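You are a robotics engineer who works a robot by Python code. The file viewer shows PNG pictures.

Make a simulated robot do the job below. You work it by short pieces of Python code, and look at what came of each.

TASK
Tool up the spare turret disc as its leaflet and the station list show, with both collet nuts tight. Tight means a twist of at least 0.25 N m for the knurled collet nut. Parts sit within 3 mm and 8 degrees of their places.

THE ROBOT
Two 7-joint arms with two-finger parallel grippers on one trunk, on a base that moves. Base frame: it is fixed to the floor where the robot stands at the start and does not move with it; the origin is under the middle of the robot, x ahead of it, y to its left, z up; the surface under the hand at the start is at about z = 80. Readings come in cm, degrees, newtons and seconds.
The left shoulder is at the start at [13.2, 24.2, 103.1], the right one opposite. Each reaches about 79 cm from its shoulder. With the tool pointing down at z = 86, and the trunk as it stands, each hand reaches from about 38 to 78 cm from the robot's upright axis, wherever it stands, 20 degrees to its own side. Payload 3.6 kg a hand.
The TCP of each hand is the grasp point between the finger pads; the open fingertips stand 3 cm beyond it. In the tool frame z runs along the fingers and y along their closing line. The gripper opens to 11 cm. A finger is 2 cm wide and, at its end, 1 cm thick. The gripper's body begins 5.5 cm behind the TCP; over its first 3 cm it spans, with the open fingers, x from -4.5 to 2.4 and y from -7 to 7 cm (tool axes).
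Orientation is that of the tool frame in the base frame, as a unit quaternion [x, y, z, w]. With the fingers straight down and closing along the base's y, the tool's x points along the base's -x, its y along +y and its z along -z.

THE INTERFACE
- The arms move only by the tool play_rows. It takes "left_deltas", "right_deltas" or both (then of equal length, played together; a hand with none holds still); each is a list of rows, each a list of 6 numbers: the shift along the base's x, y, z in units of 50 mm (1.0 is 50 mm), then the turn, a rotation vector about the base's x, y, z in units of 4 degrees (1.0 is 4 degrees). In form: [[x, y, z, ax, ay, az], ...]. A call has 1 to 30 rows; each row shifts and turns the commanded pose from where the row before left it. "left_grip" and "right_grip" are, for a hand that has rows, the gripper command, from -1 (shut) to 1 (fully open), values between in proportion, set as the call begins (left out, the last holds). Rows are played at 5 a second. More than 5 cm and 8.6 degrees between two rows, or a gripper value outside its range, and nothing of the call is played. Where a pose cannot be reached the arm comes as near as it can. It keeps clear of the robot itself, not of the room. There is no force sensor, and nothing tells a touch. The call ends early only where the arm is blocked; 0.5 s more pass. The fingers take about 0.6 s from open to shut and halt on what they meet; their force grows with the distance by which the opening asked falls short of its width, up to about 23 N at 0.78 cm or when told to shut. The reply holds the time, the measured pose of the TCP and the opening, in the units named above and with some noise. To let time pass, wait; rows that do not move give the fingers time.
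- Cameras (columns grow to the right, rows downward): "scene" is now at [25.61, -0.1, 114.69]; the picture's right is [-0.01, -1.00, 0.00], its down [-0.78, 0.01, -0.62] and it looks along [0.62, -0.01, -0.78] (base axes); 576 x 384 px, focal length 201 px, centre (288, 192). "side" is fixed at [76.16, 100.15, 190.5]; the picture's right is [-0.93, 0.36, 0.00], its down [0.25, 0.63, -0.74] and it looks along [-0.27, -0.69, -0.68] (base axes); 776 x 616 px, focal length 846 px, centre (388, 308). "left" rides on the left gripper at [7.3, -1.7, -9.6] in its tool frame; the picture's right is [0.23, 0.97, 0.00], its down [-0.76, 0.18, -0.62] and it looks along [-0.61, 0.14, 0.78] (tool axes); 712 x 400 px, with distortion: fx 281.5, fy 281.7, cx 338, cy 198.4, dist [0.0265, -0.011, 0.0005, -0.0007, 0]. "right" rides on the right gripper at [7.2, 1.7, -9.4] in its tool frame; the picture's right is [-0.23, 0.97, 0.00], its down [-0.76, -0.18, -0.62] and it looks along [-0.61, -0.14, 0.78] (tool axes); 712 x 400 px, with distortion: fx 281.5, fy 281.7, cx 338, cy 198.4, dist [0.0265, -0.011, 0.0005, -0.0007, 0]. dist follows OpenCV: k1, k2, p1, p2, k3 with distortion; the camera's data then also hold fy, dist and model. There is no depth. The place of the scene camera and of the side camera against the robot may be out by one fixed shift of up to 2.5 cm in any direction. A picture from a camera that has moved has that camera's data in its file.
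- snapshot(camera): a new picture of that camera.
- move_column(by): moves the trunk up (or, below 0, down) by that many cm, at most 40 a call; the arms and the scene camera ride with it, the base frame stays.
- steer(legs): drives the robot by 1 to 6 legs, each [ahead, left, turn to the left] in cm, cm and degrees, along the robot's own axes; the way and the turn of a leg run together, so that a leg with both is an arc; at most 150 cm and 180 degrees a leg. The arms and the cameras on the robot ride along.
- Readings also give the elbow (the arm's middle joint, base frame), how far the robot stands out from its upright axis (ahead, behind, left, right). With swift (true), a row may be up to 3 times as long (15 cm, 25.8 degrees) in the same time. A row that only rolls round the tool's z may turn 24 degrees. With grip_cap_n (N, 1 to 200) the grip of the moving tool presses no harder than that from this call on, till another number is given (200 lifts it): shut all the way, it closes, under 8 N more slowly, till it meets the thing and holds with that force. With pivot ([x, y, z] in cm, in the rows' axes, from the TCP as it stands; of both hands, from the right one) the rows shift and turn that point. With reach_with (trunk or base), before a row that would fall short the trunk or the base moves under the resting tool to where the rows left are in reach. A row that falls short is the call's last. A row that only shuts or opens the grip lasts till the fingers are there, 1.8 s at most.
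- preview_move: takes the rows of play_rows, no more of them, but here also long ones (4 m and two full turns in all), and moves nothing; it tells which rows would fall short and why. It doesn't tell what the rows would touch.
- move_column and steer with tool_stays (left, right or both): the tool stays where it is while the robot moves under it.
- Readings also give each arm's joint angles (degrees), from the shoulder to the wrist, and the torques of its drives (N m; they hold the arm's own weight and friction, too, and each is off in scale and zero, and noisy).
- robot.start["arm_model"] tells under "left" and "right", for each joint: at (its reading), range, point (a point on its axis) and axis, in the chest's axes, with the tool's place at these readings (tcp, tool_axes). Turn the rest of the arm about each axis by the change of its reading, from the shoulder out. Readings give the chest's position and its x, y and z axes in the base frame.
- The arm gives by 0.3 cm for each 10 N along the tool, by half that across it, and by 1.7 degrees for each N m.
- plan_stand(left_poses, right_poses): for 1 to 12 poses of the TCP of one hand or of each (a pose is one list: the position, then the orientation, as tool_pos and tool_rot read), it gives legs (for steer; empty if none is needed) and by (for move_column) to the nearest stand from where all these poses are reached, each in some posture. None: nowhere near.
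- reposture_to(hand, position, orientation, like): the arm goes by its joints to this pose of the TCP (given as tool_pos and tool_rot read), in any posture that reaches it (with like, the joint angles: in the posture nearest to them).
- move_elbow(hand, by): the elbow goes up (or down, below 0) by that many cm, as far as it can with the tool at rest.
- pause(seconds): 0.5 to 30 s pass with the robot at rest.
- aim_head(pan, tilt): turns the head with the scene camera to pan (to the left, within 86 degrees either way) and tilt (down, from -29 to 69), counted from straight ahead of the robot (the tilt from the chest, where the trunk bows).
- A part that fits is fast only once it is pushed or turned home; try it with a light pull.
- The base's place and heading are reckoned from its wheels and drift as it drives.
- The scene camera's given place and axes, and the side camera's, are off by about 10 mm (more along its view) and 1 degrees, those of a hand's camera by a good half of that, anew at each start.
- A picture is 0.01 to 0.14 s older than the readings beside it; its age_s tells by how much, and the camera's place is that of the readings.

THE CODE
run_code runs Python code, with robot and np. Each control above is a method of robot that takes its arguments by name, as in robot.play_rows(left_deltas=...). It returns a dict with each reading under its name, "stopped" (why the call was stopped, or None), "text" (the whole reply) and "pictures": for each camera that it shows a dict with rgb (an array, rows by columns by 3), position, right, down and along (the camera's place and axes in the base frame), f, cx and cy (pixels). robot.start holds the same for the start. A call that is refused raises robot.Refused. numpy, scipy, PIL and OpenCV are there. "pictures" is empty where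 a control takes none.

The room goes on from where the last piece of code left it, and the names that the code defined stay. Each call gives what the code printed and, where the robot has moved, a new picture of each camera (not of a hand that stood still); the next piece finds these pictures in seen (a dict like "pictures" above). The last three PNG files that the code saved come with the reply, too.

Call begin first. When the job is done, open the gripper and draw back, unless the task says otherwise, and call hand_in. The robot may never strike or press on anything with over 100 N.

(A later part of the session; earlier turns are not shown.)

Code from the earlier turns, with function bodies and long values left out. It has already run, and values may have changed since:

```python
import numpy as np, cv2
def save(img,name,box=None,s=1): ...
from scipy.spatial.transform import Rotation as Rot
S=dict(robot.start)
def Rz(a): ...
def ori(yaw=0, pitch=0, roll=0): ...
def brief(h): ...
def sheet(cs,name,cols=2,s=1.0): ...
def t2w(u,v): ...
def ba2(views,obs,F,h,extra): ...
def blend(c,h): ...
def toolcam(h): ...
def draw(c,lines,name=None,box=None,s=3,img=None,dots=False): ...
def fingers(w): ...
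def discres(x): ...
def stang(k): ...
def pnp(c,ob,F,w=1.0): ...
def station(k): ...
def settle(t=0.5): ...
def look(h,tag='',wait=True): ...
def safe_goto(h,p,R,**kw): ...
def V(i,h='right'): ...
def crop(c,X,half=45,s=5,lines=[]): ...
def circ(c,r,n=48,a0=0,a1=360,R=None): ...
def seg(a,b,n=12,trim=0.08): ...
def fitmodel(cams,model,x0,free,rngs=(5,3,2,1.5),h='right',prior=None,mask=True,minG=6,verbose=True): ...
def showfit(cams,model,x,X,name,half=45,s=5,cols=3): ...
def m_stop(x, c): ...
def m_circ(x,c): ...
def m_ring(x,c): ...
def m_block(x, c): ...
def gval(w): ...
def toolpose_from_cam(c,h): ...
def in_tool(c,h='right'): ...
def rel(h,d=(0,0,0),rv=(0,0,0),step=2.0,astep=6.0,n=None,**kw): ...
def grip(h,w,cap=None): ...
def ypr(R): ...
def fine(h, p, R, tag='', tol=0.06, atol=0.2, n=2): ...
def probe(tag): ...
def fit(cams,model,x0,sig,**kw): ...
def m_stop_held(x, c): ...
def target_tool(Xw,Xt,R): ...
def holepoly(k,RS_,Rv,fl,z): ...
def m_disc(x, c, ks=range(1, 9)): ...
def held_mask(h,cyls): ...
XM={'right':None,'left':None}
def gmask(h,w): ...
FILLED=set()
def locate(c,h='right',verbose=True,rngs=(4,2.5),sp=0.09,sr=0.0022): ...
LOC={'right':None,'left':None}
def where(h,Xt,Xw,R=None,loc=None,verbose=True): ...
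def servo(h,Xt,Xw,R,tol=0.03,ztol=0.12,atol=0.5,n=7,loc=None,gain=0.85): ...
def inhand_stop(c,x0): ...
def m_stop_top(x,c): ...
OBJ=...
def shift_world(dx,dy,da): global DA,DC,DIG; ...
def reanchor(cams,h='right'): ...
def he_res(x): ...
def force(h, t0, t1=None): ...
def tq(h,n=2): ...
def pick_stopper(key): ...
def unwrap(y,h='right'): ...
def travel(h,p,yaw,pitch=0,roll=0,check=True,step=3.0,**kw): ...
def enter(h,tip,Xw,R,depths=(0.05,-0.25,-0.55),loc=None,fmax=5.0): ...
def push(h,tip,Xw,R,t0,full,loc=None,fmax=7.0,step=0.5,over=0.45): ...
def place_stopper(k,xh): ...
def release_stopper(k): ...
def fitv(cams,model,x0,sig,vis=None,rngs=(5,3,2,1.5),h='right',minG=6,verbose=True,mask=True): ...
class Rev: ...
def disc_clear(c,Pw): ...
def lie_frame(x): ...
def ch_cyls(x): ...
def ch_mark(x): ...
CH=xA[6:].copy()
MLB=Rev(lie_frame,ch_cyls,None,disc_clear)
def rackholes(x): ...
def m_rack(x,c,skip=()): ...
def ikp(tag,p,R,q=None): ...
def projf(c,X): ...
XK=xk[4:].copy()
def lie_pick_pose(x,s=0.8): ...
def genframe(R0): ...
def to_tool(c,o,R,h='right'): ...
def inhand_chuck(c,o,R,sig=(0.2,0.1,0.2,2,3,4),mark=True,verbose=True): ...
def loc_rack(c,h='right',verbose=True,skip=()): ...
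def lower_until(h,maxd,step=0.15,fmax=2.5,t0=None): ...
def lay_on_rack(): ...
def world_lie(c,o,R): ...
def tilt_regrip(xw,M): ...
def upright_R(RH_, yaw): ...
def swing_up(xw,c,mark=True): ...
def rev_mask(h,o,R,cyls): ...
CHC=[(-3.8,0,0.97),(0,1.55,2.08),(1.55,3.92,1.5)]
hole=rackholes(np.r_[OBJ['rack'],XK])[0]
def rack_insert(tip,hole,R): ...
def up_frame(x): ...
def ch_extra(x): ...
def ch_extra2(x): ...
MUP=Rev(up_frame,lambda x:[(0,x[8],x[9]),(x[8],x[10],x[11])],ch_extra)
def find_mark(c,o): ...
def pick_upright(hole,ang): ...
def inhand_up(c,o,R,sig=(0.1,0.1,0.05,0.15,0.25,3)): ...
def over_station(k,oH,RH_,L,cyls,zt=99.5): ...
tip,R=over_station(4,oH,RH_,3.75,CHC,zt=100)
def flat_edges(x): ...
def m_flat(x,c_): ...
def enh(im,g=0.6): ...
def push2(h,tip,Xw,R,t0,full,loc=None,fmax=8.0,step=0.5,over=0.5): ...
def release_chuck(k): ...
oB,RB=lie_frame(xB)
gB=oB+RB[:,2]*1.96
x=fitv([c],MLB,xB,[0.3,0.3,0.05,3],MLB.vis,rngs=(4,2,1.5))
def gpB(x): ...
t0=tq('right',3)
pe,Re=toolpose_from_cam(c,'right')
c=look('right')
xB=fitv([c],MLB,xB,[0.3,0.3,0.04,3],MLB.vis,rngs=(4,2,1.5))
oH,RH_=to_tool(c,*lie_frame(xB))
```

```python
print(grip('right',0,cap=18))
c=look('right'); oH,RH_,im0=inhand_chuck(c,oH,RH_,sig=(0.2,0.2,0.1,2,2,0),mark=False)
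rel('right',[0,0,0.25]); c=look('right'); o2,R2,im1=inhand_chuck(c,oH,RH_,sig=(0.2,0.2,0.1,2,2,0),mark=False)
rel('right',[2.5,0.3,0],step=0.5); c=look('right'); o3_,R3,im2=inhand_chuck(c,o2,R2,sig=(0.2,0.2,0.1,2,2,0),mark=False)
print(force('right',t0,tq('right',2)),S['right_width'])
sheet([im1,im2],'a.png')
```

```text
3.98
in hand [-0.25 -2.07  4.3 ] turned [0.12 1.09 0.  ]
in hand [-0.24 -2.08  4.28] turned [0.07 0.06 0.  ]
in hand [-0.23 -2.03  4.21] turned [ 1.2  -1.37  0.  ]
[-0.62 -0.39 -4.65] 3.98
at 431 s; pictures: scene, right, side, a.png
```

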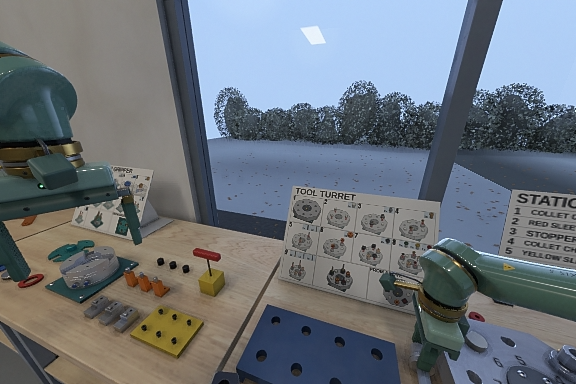

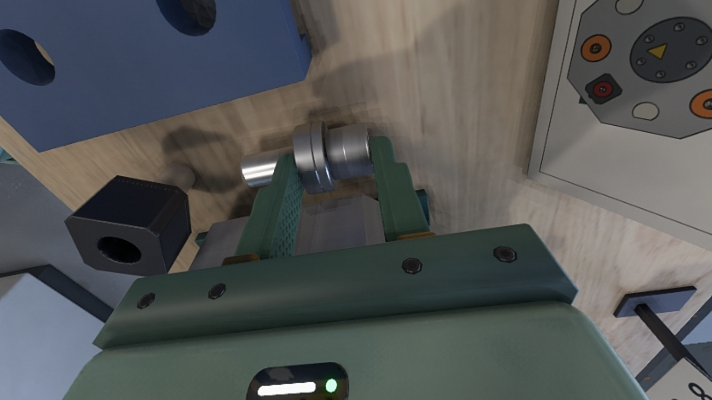

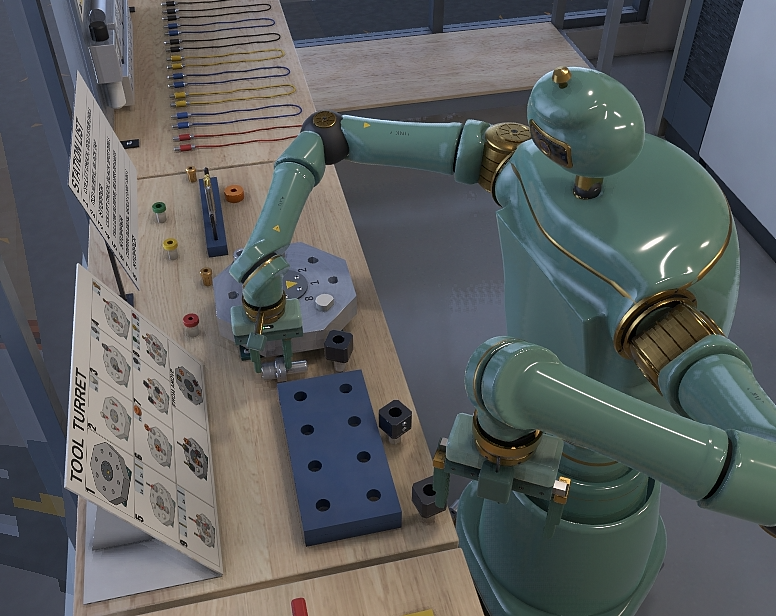

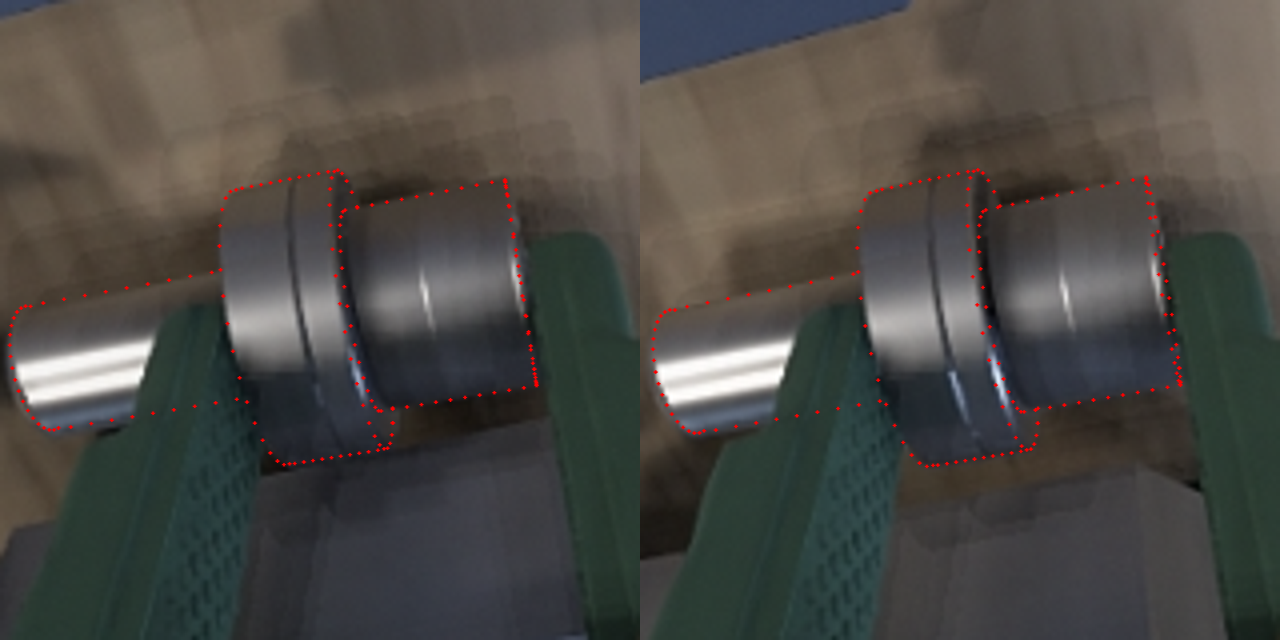

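```python
rel('right',[4,0.6,0.15],step=0.6); rel('right',[3.8,1.2,0],step=0.6); c=look('right'); brief('right')
o2,R2,im1=inhand_chuck(c,o3_,R3,sig=(0.2,0.2,0.1,2,2,0),mark=False)
print(lower_until('right',1.0,fmax=3.0))
grip('right',5.0); c=look('right'); o2,R2,im2=inhand_chuck(c,o2,R2,sig=(0.3,0.3,0.2,2,2,0),mark=False)
xw=world_lie(c,o2,R2); xw[2]=81.93; print(xw[:6])
rel('right',[0,0,3],step=0.8); rel('right',[-1,0,4])
g=lie_pick_pose(xw)
travel('right',[g[0],g[1],94],xw[3],grip=gval(5.6))
MLN=Rev(lie_frame,ch_cyls,None)
c=fine('right',[g[0],g[1],90.5],ori(xw[3]),n=1); xw=fitv([c],MLN,xw,[0.3,0.3,0.05,3],MLN.vis,rngs=(5,3,2,1.5))
sheet([im1,im2,MLN.show(xw,c,None,80,4)],'a.png',3)
```

```text
right t 435.3 pos [64.71  1.86 86.43] ypr [-100.3   -0.2   -0.1] w 3.98 J [104.4, 22.6, -105.9, 65.3, -109.0, 91.8, -65.4] stop None
in hand [-0.19 -1.98  4.14] turned [-0.58  0.5   0.  ]
    0.15 z 86.27 F [-0.9 -1.1  0.9]
    0.3 z 86.01 F [-1.7 -1.3  1.1]
    0.45 z 86.08 F [-0.4 -2.1  4.8]
True
in hand [-0.13 -1.87  4.16] turned [-0.05  0.19  0.  ]
[ 62.66   2.03  81.93 -10.4    0.    89.85]
right t 448.1 pos [63.55  2.05 93.81] ypr [-10.2  -0.2  -0.1] w 5.56 J [116.1, 23.7, -111.1, 70.9, -101.9, 96.0, -155.5] stop None
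fine [63.35  1.9  90.42] [-10.44   0.15  -0.07] err [ 0.09 -0.01  0.08] [0.1  0.13 0.04]
fit [62.646, 2.075, 81.894, -10.411, 0.0, 89.846, 3.612, 0.971, 1.545, 2.08, 3.915, 1.505, 0.307, 0.193, 1.375] n [139] mad 0.151
at 450 s; pictures: scene, right, side, a.png
```

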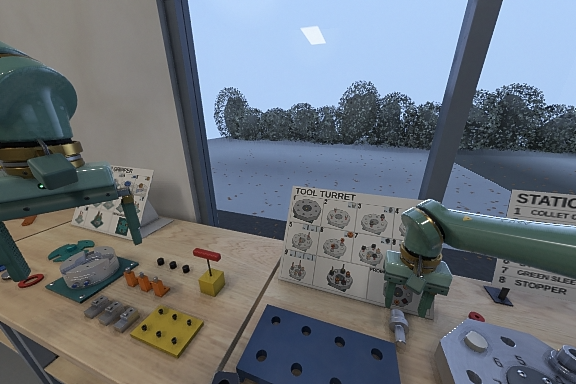

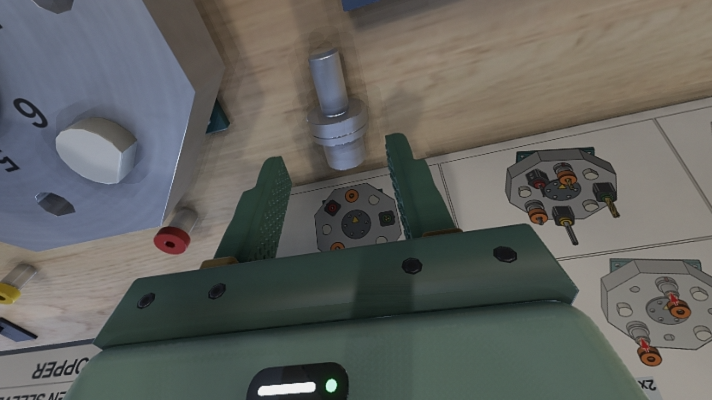

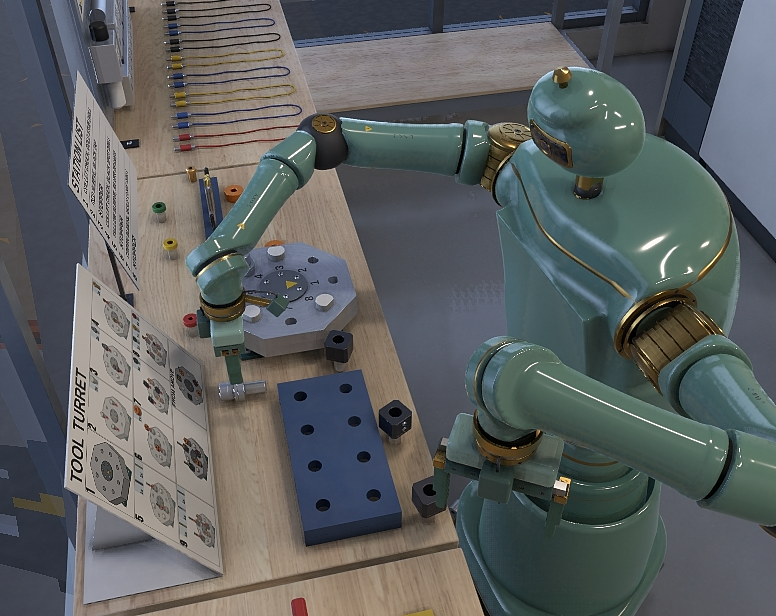

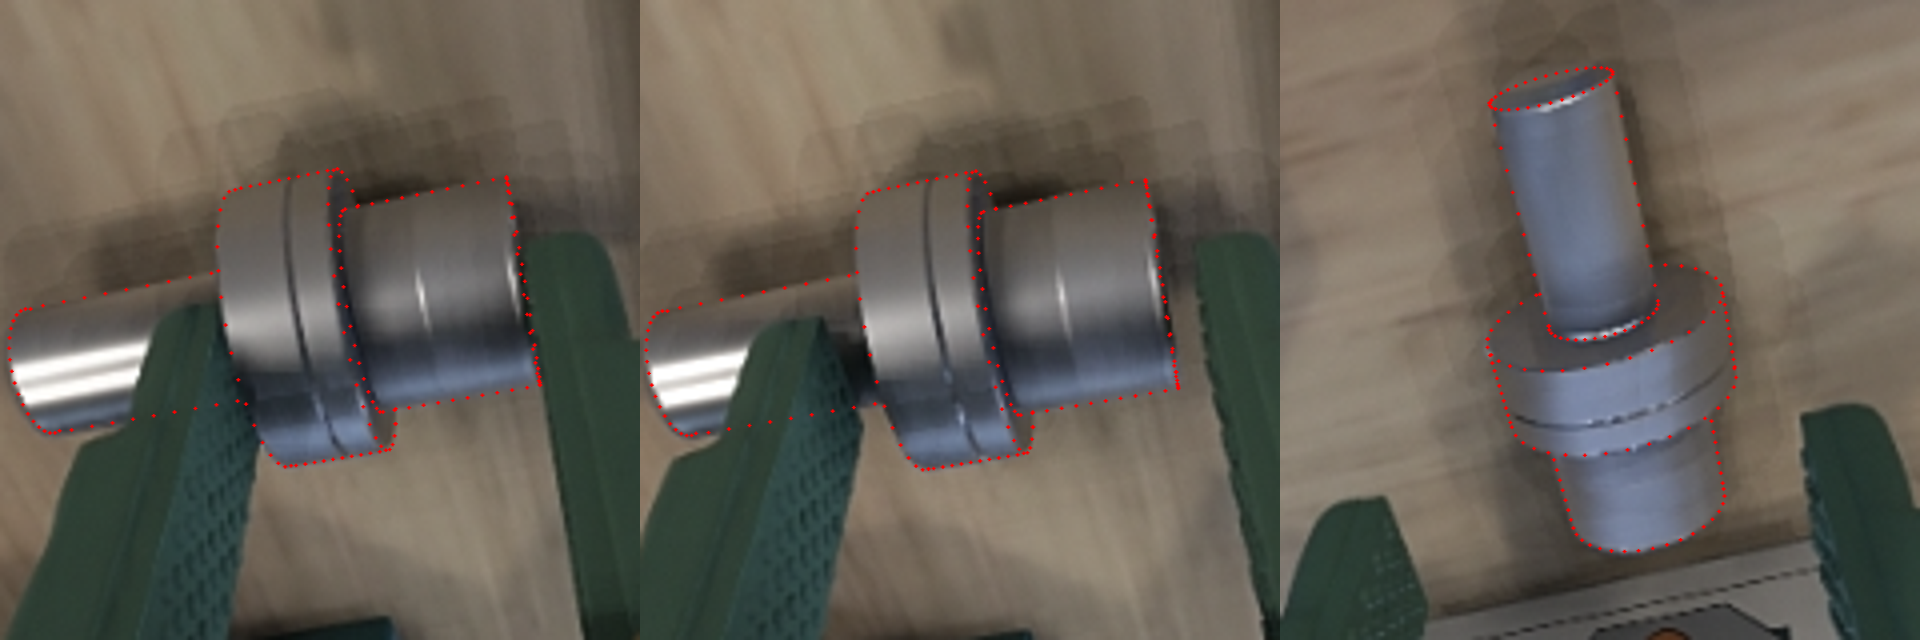

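```python
for z in(86,84.0):
    g=lie_pick_pose(xw); pe,Re=toolpose_from_cam(c,'right'); rel('right',np.r_[g[:2],z]-pe,step=0.8)
    c=look('right'); xw=fitv([c],MLN,xw,[0.3,0.3,0.05,3],MLN.vis,rngs=(4,2,1.5))
oH,RH_=to_tool(c,*lie_frame(xw)); print(oH)
assert abs(oH[1])<0.2 and abs(oH[0]-0.8)<0.25
print('w',grip('right',0,cap=200))
rel('right',[0,0,1.0],step=0.4); c=look('right'); oH,RH_,im1=inhand_chuck(c,oH,RH_,sig=(0.2,0.1,0.1,1,1,0),mark=False)
rel('right',[0,0,6],step=1.5); rel('right',[-2,1,5],step=1.5)
travel('right',[52.3,20,96],-98,step=2)
ok=lay_on_rack()
print(grip('right',4.9,cap=10))
c=look('right'); o2,R2,im1=inhand_chuck(c,oH,RH_,sig=(0.3,0.3,0.1,3,1,0),mark=False)
settle(1.5); c=look('right'); o2,R2,im2=inhand_chuck(c,o2,R2,sig=(0.3,0.3,0.1,3,1,0),mark=False); sheet([im1,im2],'a.png')
```

```text
fit [62.635, 2.023, 81.812, -10.473, 0.0, 89.846, 3.612, 0.971, 1.545, 2.08, 3.915, 1.505, 0.307, 0.193, 1.375] n [144] mad 0.129
fit [62.771, 2.021, 81.857, -10.444, 0.0, 89.846, 3.612, 0.971, 1.545, 2.08, 3.915, 1.505, 0.307, 0.193, 1.375] n [144] mad 0.143
[ 0.83 -0.03  2.14]
w 4.1
in hand [ 0.81 -0.03  2.13] turned [-0.04 -0.04  0.  ]
right t 462.0 pos [52.51 19.84 96.  ] ypr [-97.7   0.2  -0.2] w 4.1 J [114.9, 8.5, -99.4, 85.6, -108.3, 101.0, -38.0] stop None
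fine [52.25 19.75 89.94] [-98.14  -0.28   0.16] err [0.05 0.25 0.06] [-0.25  0.2   0.14]
    0.15 z 88.56 F [-0.2 -1.4  0.7]
    0.3 z 88.53 F [-0.6 -1.7  0.5]
    0.45 z 88.28 F [ 0.1 -0.4  0.1]
    0.6 z 88.22 F [0.7 0.2 1.1]
    0.75 z 88.22 F [ 0.4 -1.4  7.6]
True
4.89
in hand [0.85 0.03 1.96] turned [-0.03  0.08  0.  ]
in hand [0.85 0.03 1.94] turned [-0.14  0.04  0.  ]
at 478 s; pictures: scene, right, side, a.png
```

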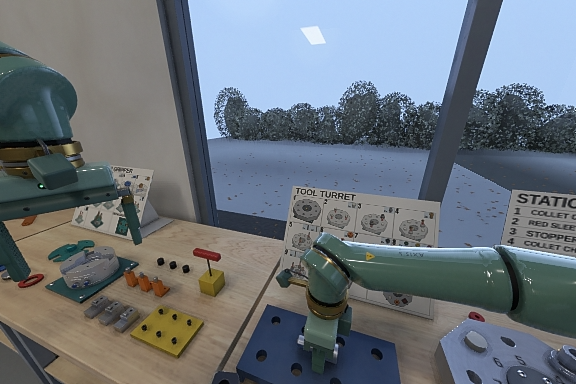

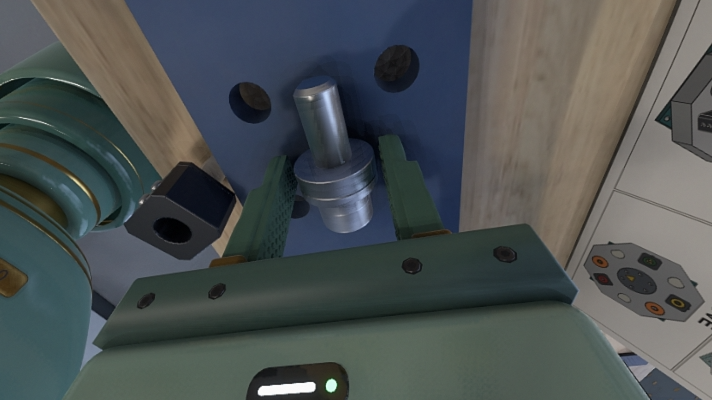

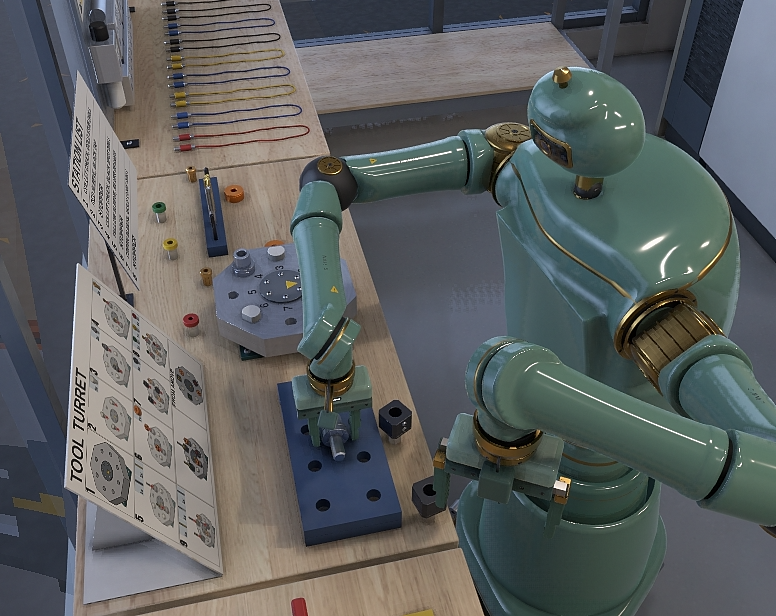

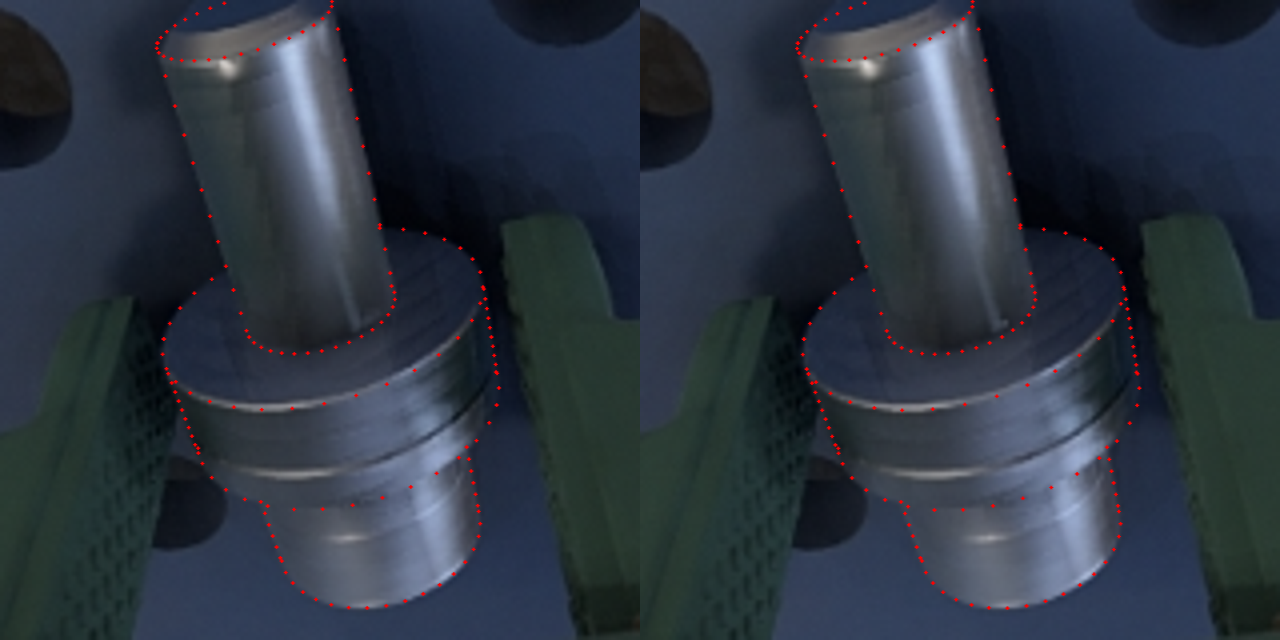

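```python
xw=world_lie(c,o2,R2); print(xw[:6])
xw,c=tilt_regrip(xw,MLN)
oH,RH_=swing_up(xw,c,mark=False)
XM['right']=rev_mask('right',oH,RH_,CHC)
tip=oH-RH_[:,2]*3.7; R=upright_R(RH_,-65)
e=servo('right',tip,hole+[0,0,1.5],R,tol=0.1,n=3,loc=loc_rack)
e=servo('right',tip,hole+[0,0,0.4],R,tol=0.04,n=4,loc=loc_rack)
c=LOC['right']; draw(c,[(L,(255,0,0)) for L in m_rack(np.r_[OBJ['rack'],XK],0)],'b.png',(100,0,500,240),3.5);
```

```text
[ 52.33  20.76  86.09 -98.19   0.    90.1 ]
right t 481.2 pos [51.96 18.52 89.75] ypr [-98.2 -25.1   0. ] w 5.61 J [97.2, 26.2, -91.0, 101.8, -113.2, 74.1, -27.5] stop None
fit [52.284, 20.781, 86.091, -98.151, 0.155, 81.804, 3.612, 0.971, 1.545, 2.08, 3.915, 1.505, 0.307, 0.193, 1.375] n [152] mad 0.176
right t 483.1 pos [51.85 17.7  89.28] ypr [-98.  -49.6   0. ] w 5.61 J [80.3, 37.8, -80.0, 107.5, -106.1, 50.9, -33.5] stop None
fit [52.282, 20.872, 86.11, -98.074, 0.083, 74.767, 3.612, 0.971, 1.545, 2.08, 3.915, 1.505, 0.307, 0.193, 1.375] n [154] mad 0.175
fit [52.284, 20.908, 86.152, -98.019, 0.444, 68.228, 3.612, 0.971, 1.545, 2.08, 3.915, 1.505, 0.307, 0.193, 1.375] n [156] mad 0.168
fit [52.348, 20.875, 86.121, -97.968, 0.488, 74.261, 3.612, 0.971, 1.545, 2.08, 3.915, 1.505, 0.307, 0.193, 1.375] n [155] mad 0.157
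grip point in tool [0.01 0.03 2.18] [-98.68 -50.41  -0.54]
w 4.07
in hand [ 0.88 -0.03  3.3 ] turned [0.16 0.04 0.  ]
right t 492.8 pos [53.09 15.9  96.01] ypr [-89.5  -0.3   0. ] w 4.07 J [115.8, 15.2, -100.6, 90.4, -107.7, 99.6, -47.9] stop None
[-65.24  39.42   0.38]
right t 494.8 pos [53.86 10.21 95.46] ypr [-65.3  39.6   0.2] w 4.07 J [129.6, -0.3, -124.2, 93.5, -119.3, 110.7, -67.5] stop None
in hand [ 0.9  -0.04  3.29] turned [-0.69 -0.12  1.11]
  need [0.242, -0.212, -2.942] rot [-0.6  -0.36  0.22] tq [17.13, 4.4, 7.5, -2.97, -0.46, 0.26, 0.03]
  need [-0.061, -0.019, 0.006] rot [-0.3   0.17  0.18] tq [17.83, 4.09, 7.3, -2.6, -0.46, 0.29, -0.01]
  need [-0.063, -0.016, -1.1] rot [-0.3   0.17  0.18] tq [17.54, 3.88, 7.48, -2.74, -0.48, 0.29, 0.01]
  need [-0.057, -0.073, 0.039] rot [-0.28  0.18  0.16] tq [18.18, 3.81, 7.26, -2.31, -0.45, 0.33, -0.01]
  need [0.025, -0.034, 0.017] rot [-0.29  0.18  0.19] tq [17.86, 3.55, 7.47, -2.57, -0.43, 0.29, 0.02]
  need [0.027, -0.033, 0.022] rot [-0.27  0.18  0.19] tq [17.88, 3.21, 7.52, -2.54, -0.45, 0.34, 0.01]
  need [0.124, 0.078, 0.084] rot [-0.25  0.16  0.23] tq [17.58, 3.49, 7.43, -2.48, -0.43, 0.28, 0.0]
at 502 s; pictures: scene, right, side, a.png, b.png
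```

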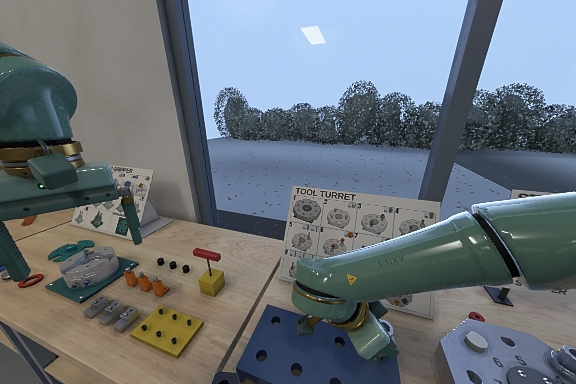

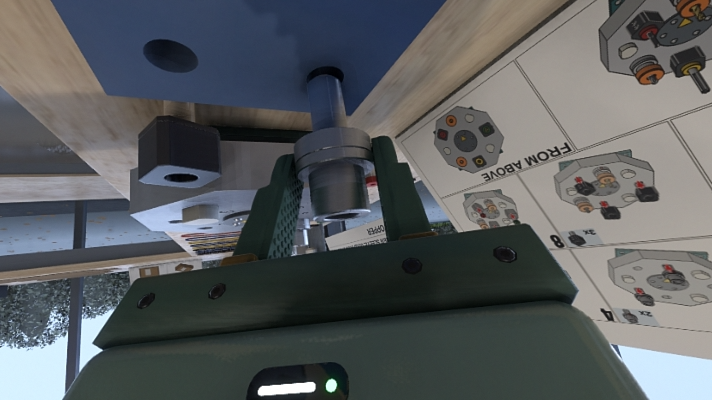

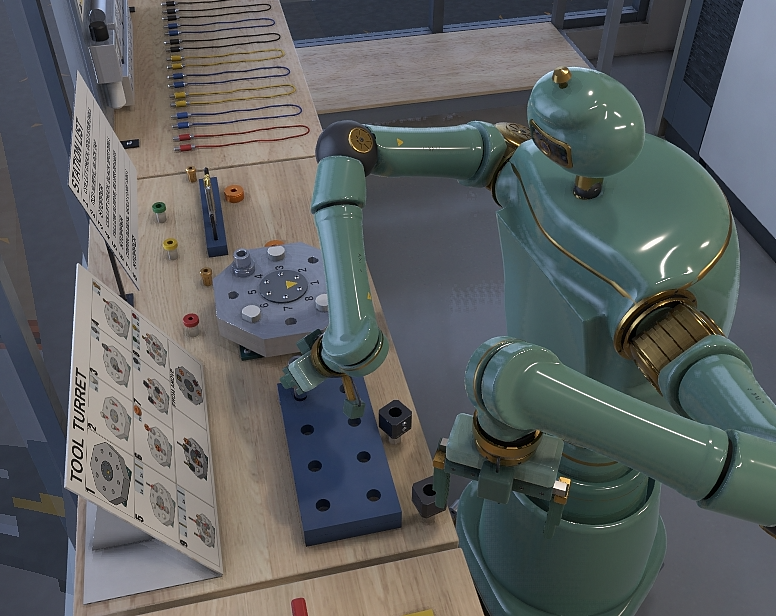

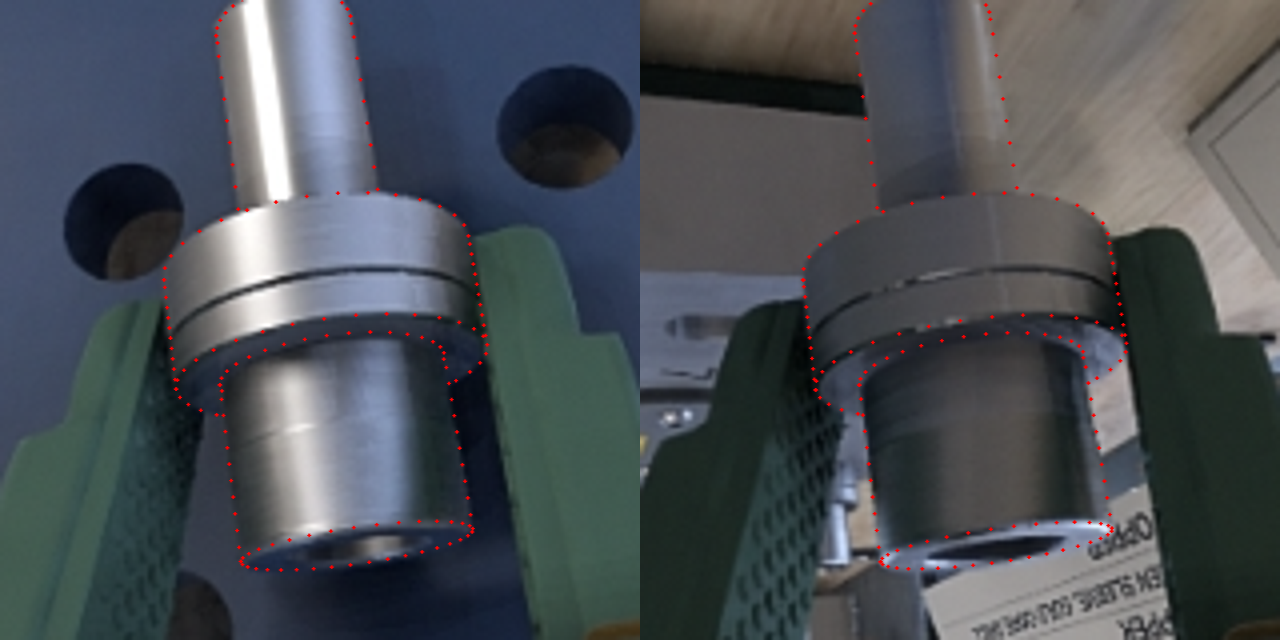

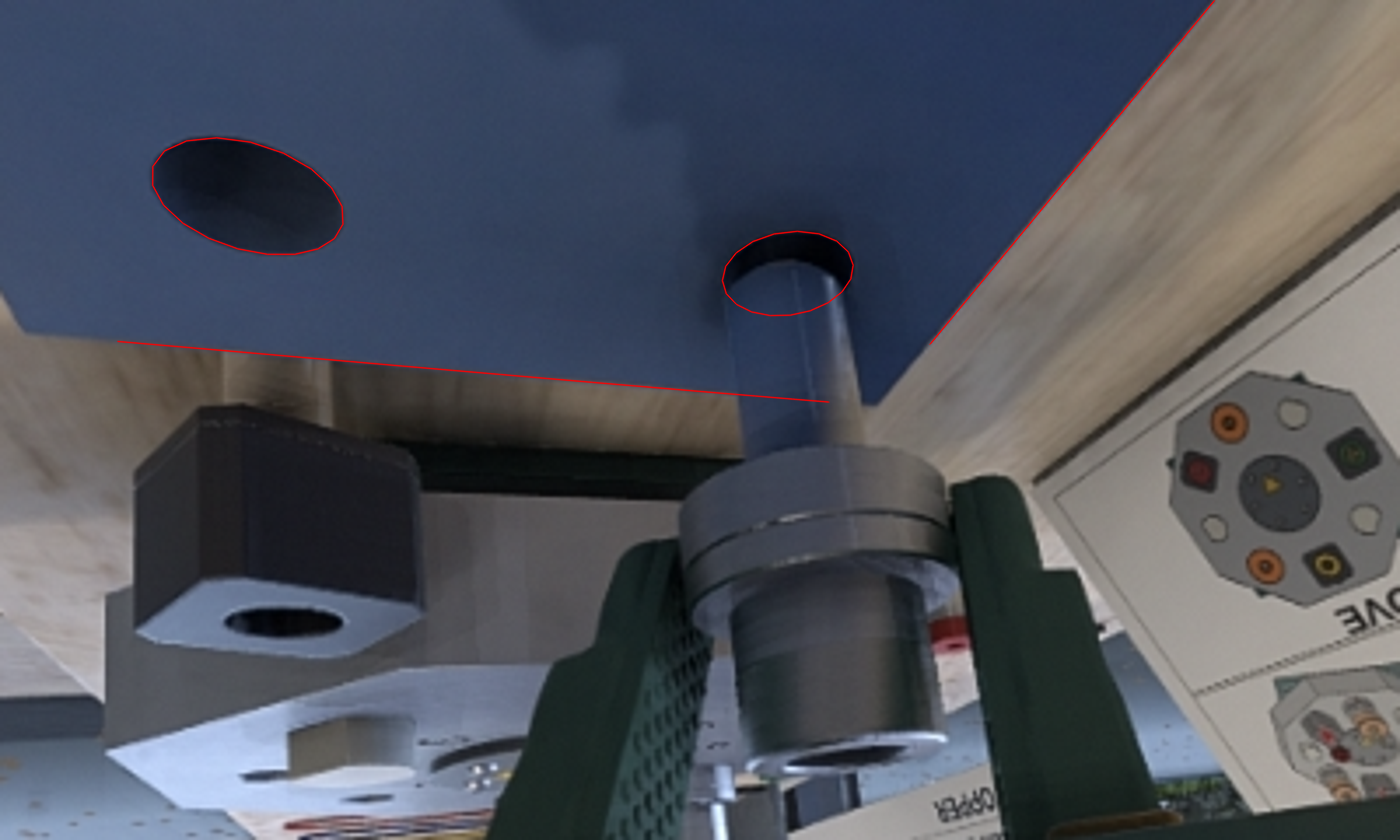

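```python
ok=rack_insert(tip,hole,R); print(ok)
if ok:
    grip('right',5.6); XM['right']=None
    rel('right',-R.apply([0,0,3])+[0,0,2.0],step=1); rel('right',[0,0,4],step=2)
    travel('right',[53,12,97],-65,0)
    travel('right',[54.5,8.9,96],-245,0); c=look('right'); print(find_mark(c,hole))
```

```text
depth -0.09 lat [0.039, 0.11] F [ 0.5  0.9 -0.9] rot [-0.28  0.15  0.21]
  depth 0.25 lat [-0.03, 0.045] F [ 1.   3.5 -0.6] rot [-0.    0.07 -0.4 ]
  depth 0.42 lat [0.014, -0.015] F [-0.7  0.5 -0.7] rot [ 0.05  0.08 -0.35]
  cmd 1.11 depth 1.15 lat [0.083, 0.033] F [-1.2 -0.3  0.8] rot [ 0.09  0.11 -0.34]
  cmd 1.81 depth 1.86 lat [0.03, -0.086] F [ 1.   0.3 -1.8] rot [ 0.09  0.18 -0.59]
  cmd 2.51 depth 2.5 lat [0.033, -0.049] F [ 2.5 -1.3 -0.3] rot [ 0.09  0.24 -0.48]
  cmd 3.21 depth 3.22 lat [0.003, -0.043] F [ 1.7  1.1 -1.5] rot [ 0.11  0.16 -0.36]
  cmd 3.55 depth 3.6 lat [0.042, 0.022] F [ 1.8  0.7 -1.4] rot [ 0.12  0.18 -0.4 ]
  cmd 3.7 depth 3.67 lat [0.045, 0.039] F [ 2.3 -1.2  2.9] rot [ 0.11  0.22 -0.37]
True
right t 521.7 pos [52.89 12.07 97.12] ypr [-65.1  -0.1   0.2] w 5.61 J [120.4, 21.2, -104.1, 95.2, -103.8, 97.5, -73.8] stop None
right t 527.3 pos [54.55  8.85 96.09] ypr [114.6   0.2  -0. ] w 5.61 J [109.5, 26.7, -91.0, 94.8, -120.1, 111.3, 97.2] stop None
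(np.float64(0.0), np.float64(0.0))
at 528 s; pictures: scene, right, side
```

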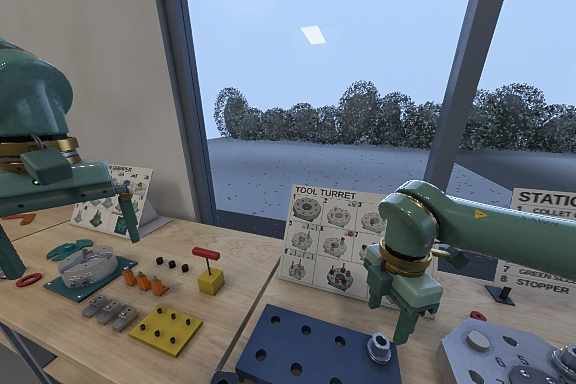

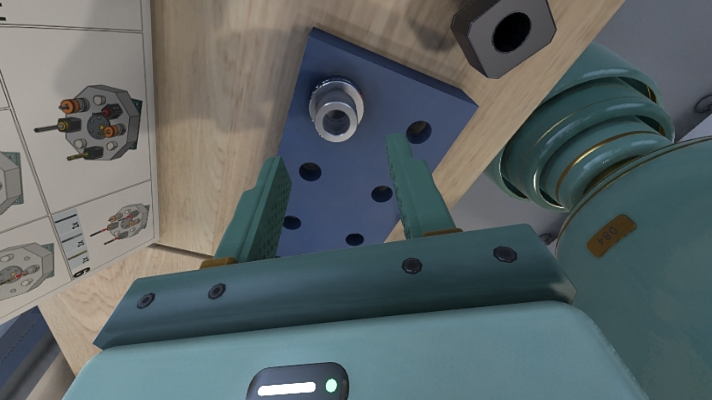

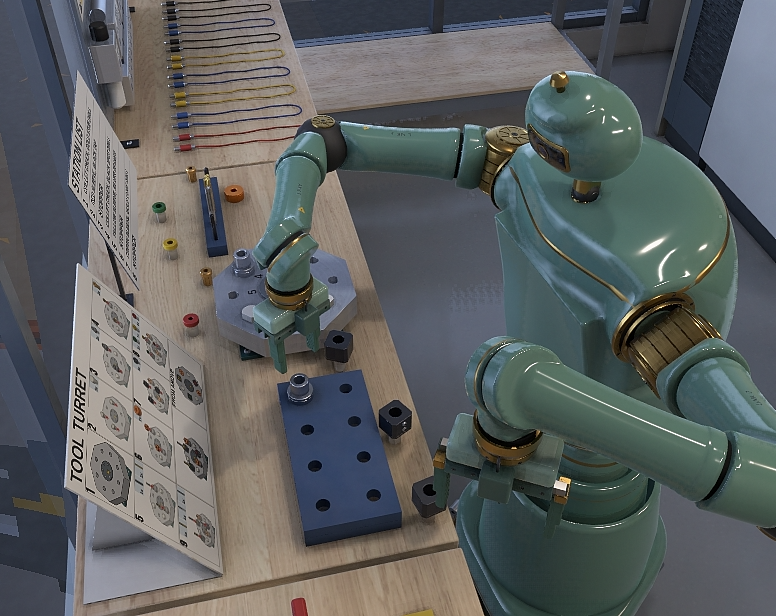

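```python
cs=[c]
for yaw in(-170,-10):
    travel('right',np.r_[hole[:2],96]+Rz(yaw).apply([-3,0,0]),yaw); c=look('right'); cs.append(c); m=find_mark(c,hole); print(m)
    if m[1]>15: break
sheet([enh(crop(k_,hole+[0,0,1.5],40,6)) for k_ in cs],'a.png',3)
```

```text
right t 530.3 pos [57.6   9.46 95.89] ypr [-169.7    0.1   -0.1] w 5.61 J [114.7, 22.4, -99.4, 85.6, -111.2, 104.0, 18.9] stop None
(np.float64(0.0), np.float64(0.0))
right t 535.8 pos [51.57  9.45 95.98] ypr [-10.   -0.4   0.1] w 5.61 J [123.2, 26.1, -107.9, 101.9, -101.4, 93.4, -126.8] stop None
(np.float64(-142.9710234665285), np.float64(4.5))
at 536 s; pictures: scene, right, side, a.png
```

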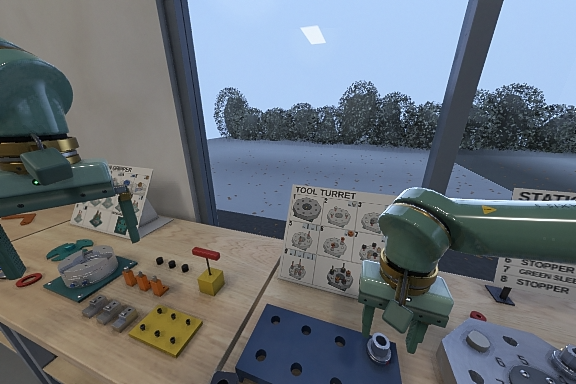

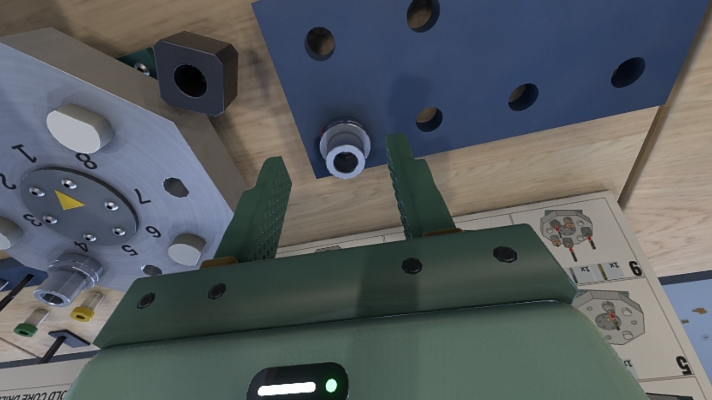

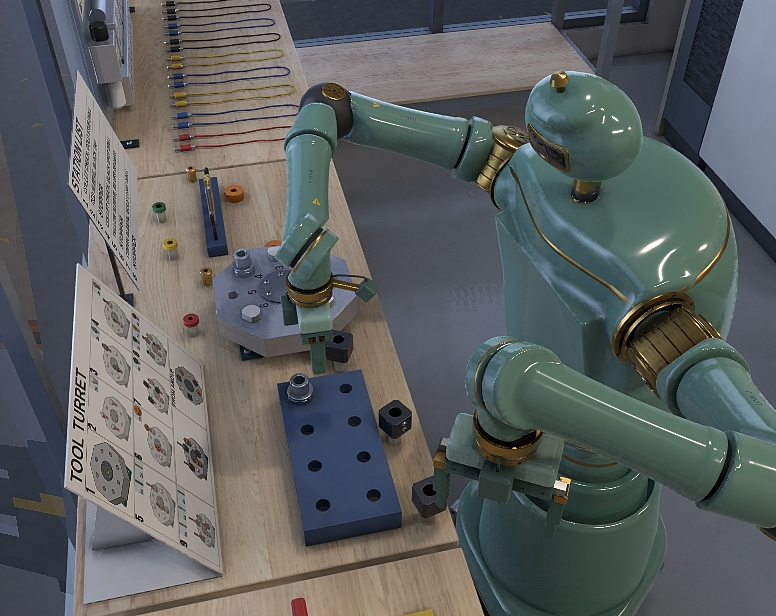

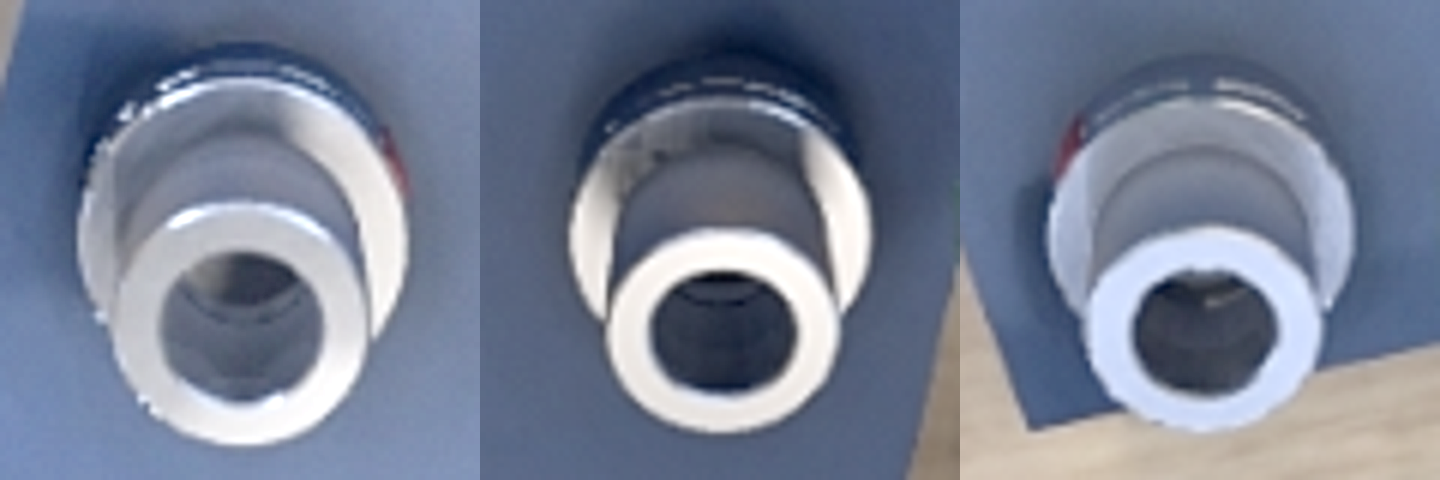

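```python
def pick_upright(hole,ang,dy=0):
    x=np.r_[hole,ang,0,0,CH]
    travel('right',[hole[0],hole[1],96],ang-180+dy,grip=gval(4.6))
    yaw=ang-180+dy
    for z in(93,90.5):
        c=fine('right',[x[0],x[1],z],ori(yaw),n=1); c=loc_rack(c,verbose=False,skip=(0,))
        x[3]=find_mark(c,x[:3])[0]
        x=fitv([c],MUP,x,[0.2,0.2,0.02,5],MUP.vis,rngs=(4,2,1.5))
    pe,Re=toolpose_from_cam(c,'right'); rv=np.degrees((ori(yaw)*Re.inv()).as_rotvec())
    rel('right',np.r_[x[:2],hole[2]+1.85+3]-pe,rv,step=0.6)
    c=loc_rack(look('right'),verbose=False,skip=(0,)); x=fitv([c],MUP,x,[0.2,0.2,0.02,5],MUP.vis,rngs=(3,2,1.5))
    oH,RH_=to_tool(c,*up_frame(x)); print('in tool',oH,ypr(toolpose_from_cam(c,'right')[1]))
    save(MUP.show(x,c,None,60,6),'a.png')
    return oH,RH_
oH,RH_=pick_upright(hole,-145,-25)
```

```text
right t 537.3 pos [54.48  8.87 96.09] ypr [10.3 -0.2 -0.2] w 4.6 J [123.3, 24.2, -109.9, 94.6, -99.7, 93.4, -153.0] stop None
fine [54.63  9.04 92.86] [ 9.62  0.23 -0.1 ] err [-0.06 -0.15  0.14] [0.06 0.25 0.38]
fit [54.486, 8.898, 84.089, -143.088, 0.0, 0.0, 3.612, 0.971, 1.545, 2.08, 3.915, 1.505, 0.307, 0.193, 1.375] n [172] mad 0.213
fine [54.2   8.92 90.45] [10.14  0.17 -0.17] err [ 0.29 -0.02  0.05] [ 0.14  0.2  -0.14]
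fit [54.511, 8.899, 84.094, -142.879, 0.0, 0.0, 3.612, 0.971, 1.545, 2.08, 3.915, 1.505, 0.307, 0.193, 1.375] n [166] mad 0.221
fit [54.49, 8.901, 84.109, -143.449, 0.0, 0.0, 3.612, 0.971, 1.545, 2.08, 3.915, 1.505, 0.307, 0.193, 1.375] n [162] mad 0.199
in tool [0.09 0.04 4.84] [10.15 -0.16  0.12]
at 542 s; pictures: scene, right, side, a.png
```

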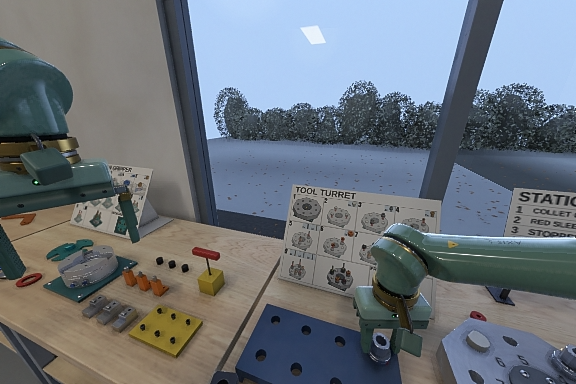

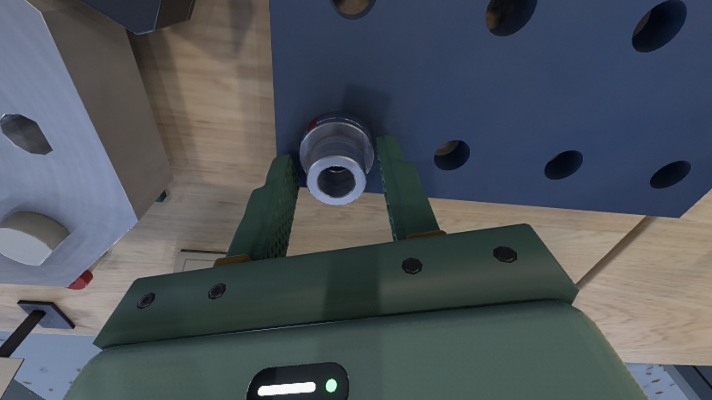

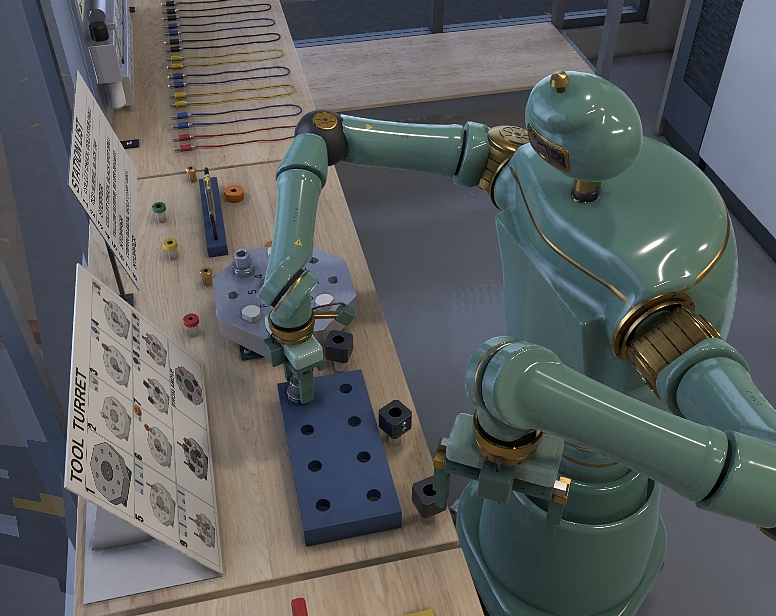

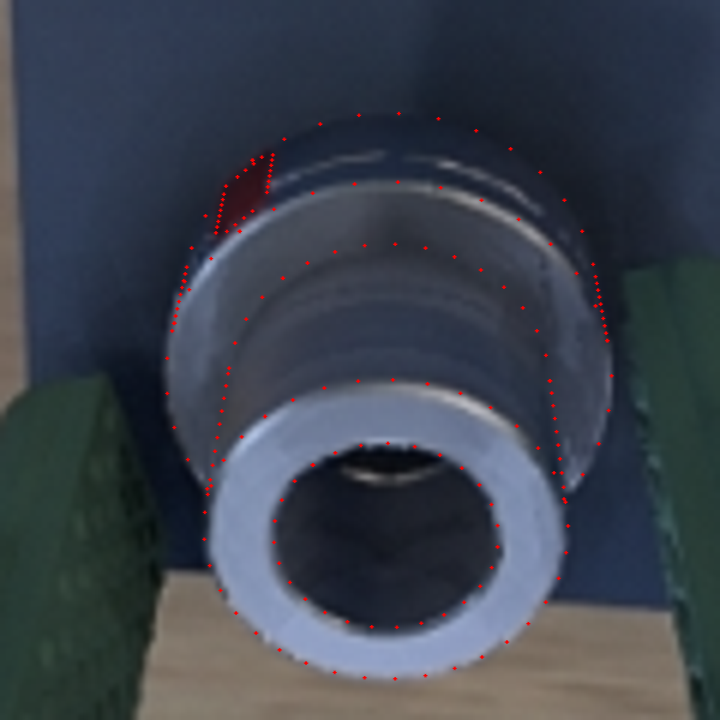

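```python
def pad_align(RH_,f=0.8):
    # the pads turn the part's axis into the tool's x-z plane
    u=RH_[:,2]; return Rot.from_rotvec([f*u[1]*np.sign(u[2]),0,0]).as_matrix()@RH_
print(RH_[:,2]); RH_=pad_align(RH_); print(np.round(RH_[:,2],4).tolist())
print('w',grip('right',0,cap=200))
rel('right',[0,0,1.5],step=0.5); rel('right',[0,0,4],step=1)
c=look('right'); oH,RH_,im2=inhand_up(c,oH,RH_,sig=(0.1,0.1,0.03,0,0,3)); sheet([im2],'a.png',1)
tip,R=over_station(1,oH,RH_,3.75,CHC,zt=100)
sheet([enh(crop(LOC['right'],station(1)+[0,0,0.3],25,14))],'b.png',1)
```

```text
[ 0.  0. -1.]
[0.0028, 0.0004, -1.0]
w 2.99
in hand [ 0.13 -0.03  4.85] turned [ 0.    0.   -0.22]
right t 550.1 pos [ 41.8  -13.21  99.93] ypr [-33.8  -0.1   0.1] w 2.99 J [142.8, 72.6, -117.4, 127.7, -111.0, 112.2, -130.2] stop None
  need [-0.158, 0.006, -2.784] rot [-0.02  0.1   0.22] tq [9.75, -8.85, 10.28, -1.83, 0.01, -0.03, 0.05]
  need [0.143, -0.015, -0.724] rot [-0.07  0.01  0.02] tq [10.41, -7.93, 9.95, -1.08, -0.01, -0.01, 0.03]
  need [0.074, 0.038, -0.1] rot [-0.03 -0.05  0.05] tq [10.33, -7.11, 9.89, -1.01, -0.02, -0.03, 0.02]
  need [-0.006, -0.033, -0.002] rot [-0.06 -0.03 -0.01] tq [10.02, -6.45, 10.08, -1.04, -0.01, -0.01, 0.01]
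at 555 s; pictures: scene, right, side, a.png, b.png
```

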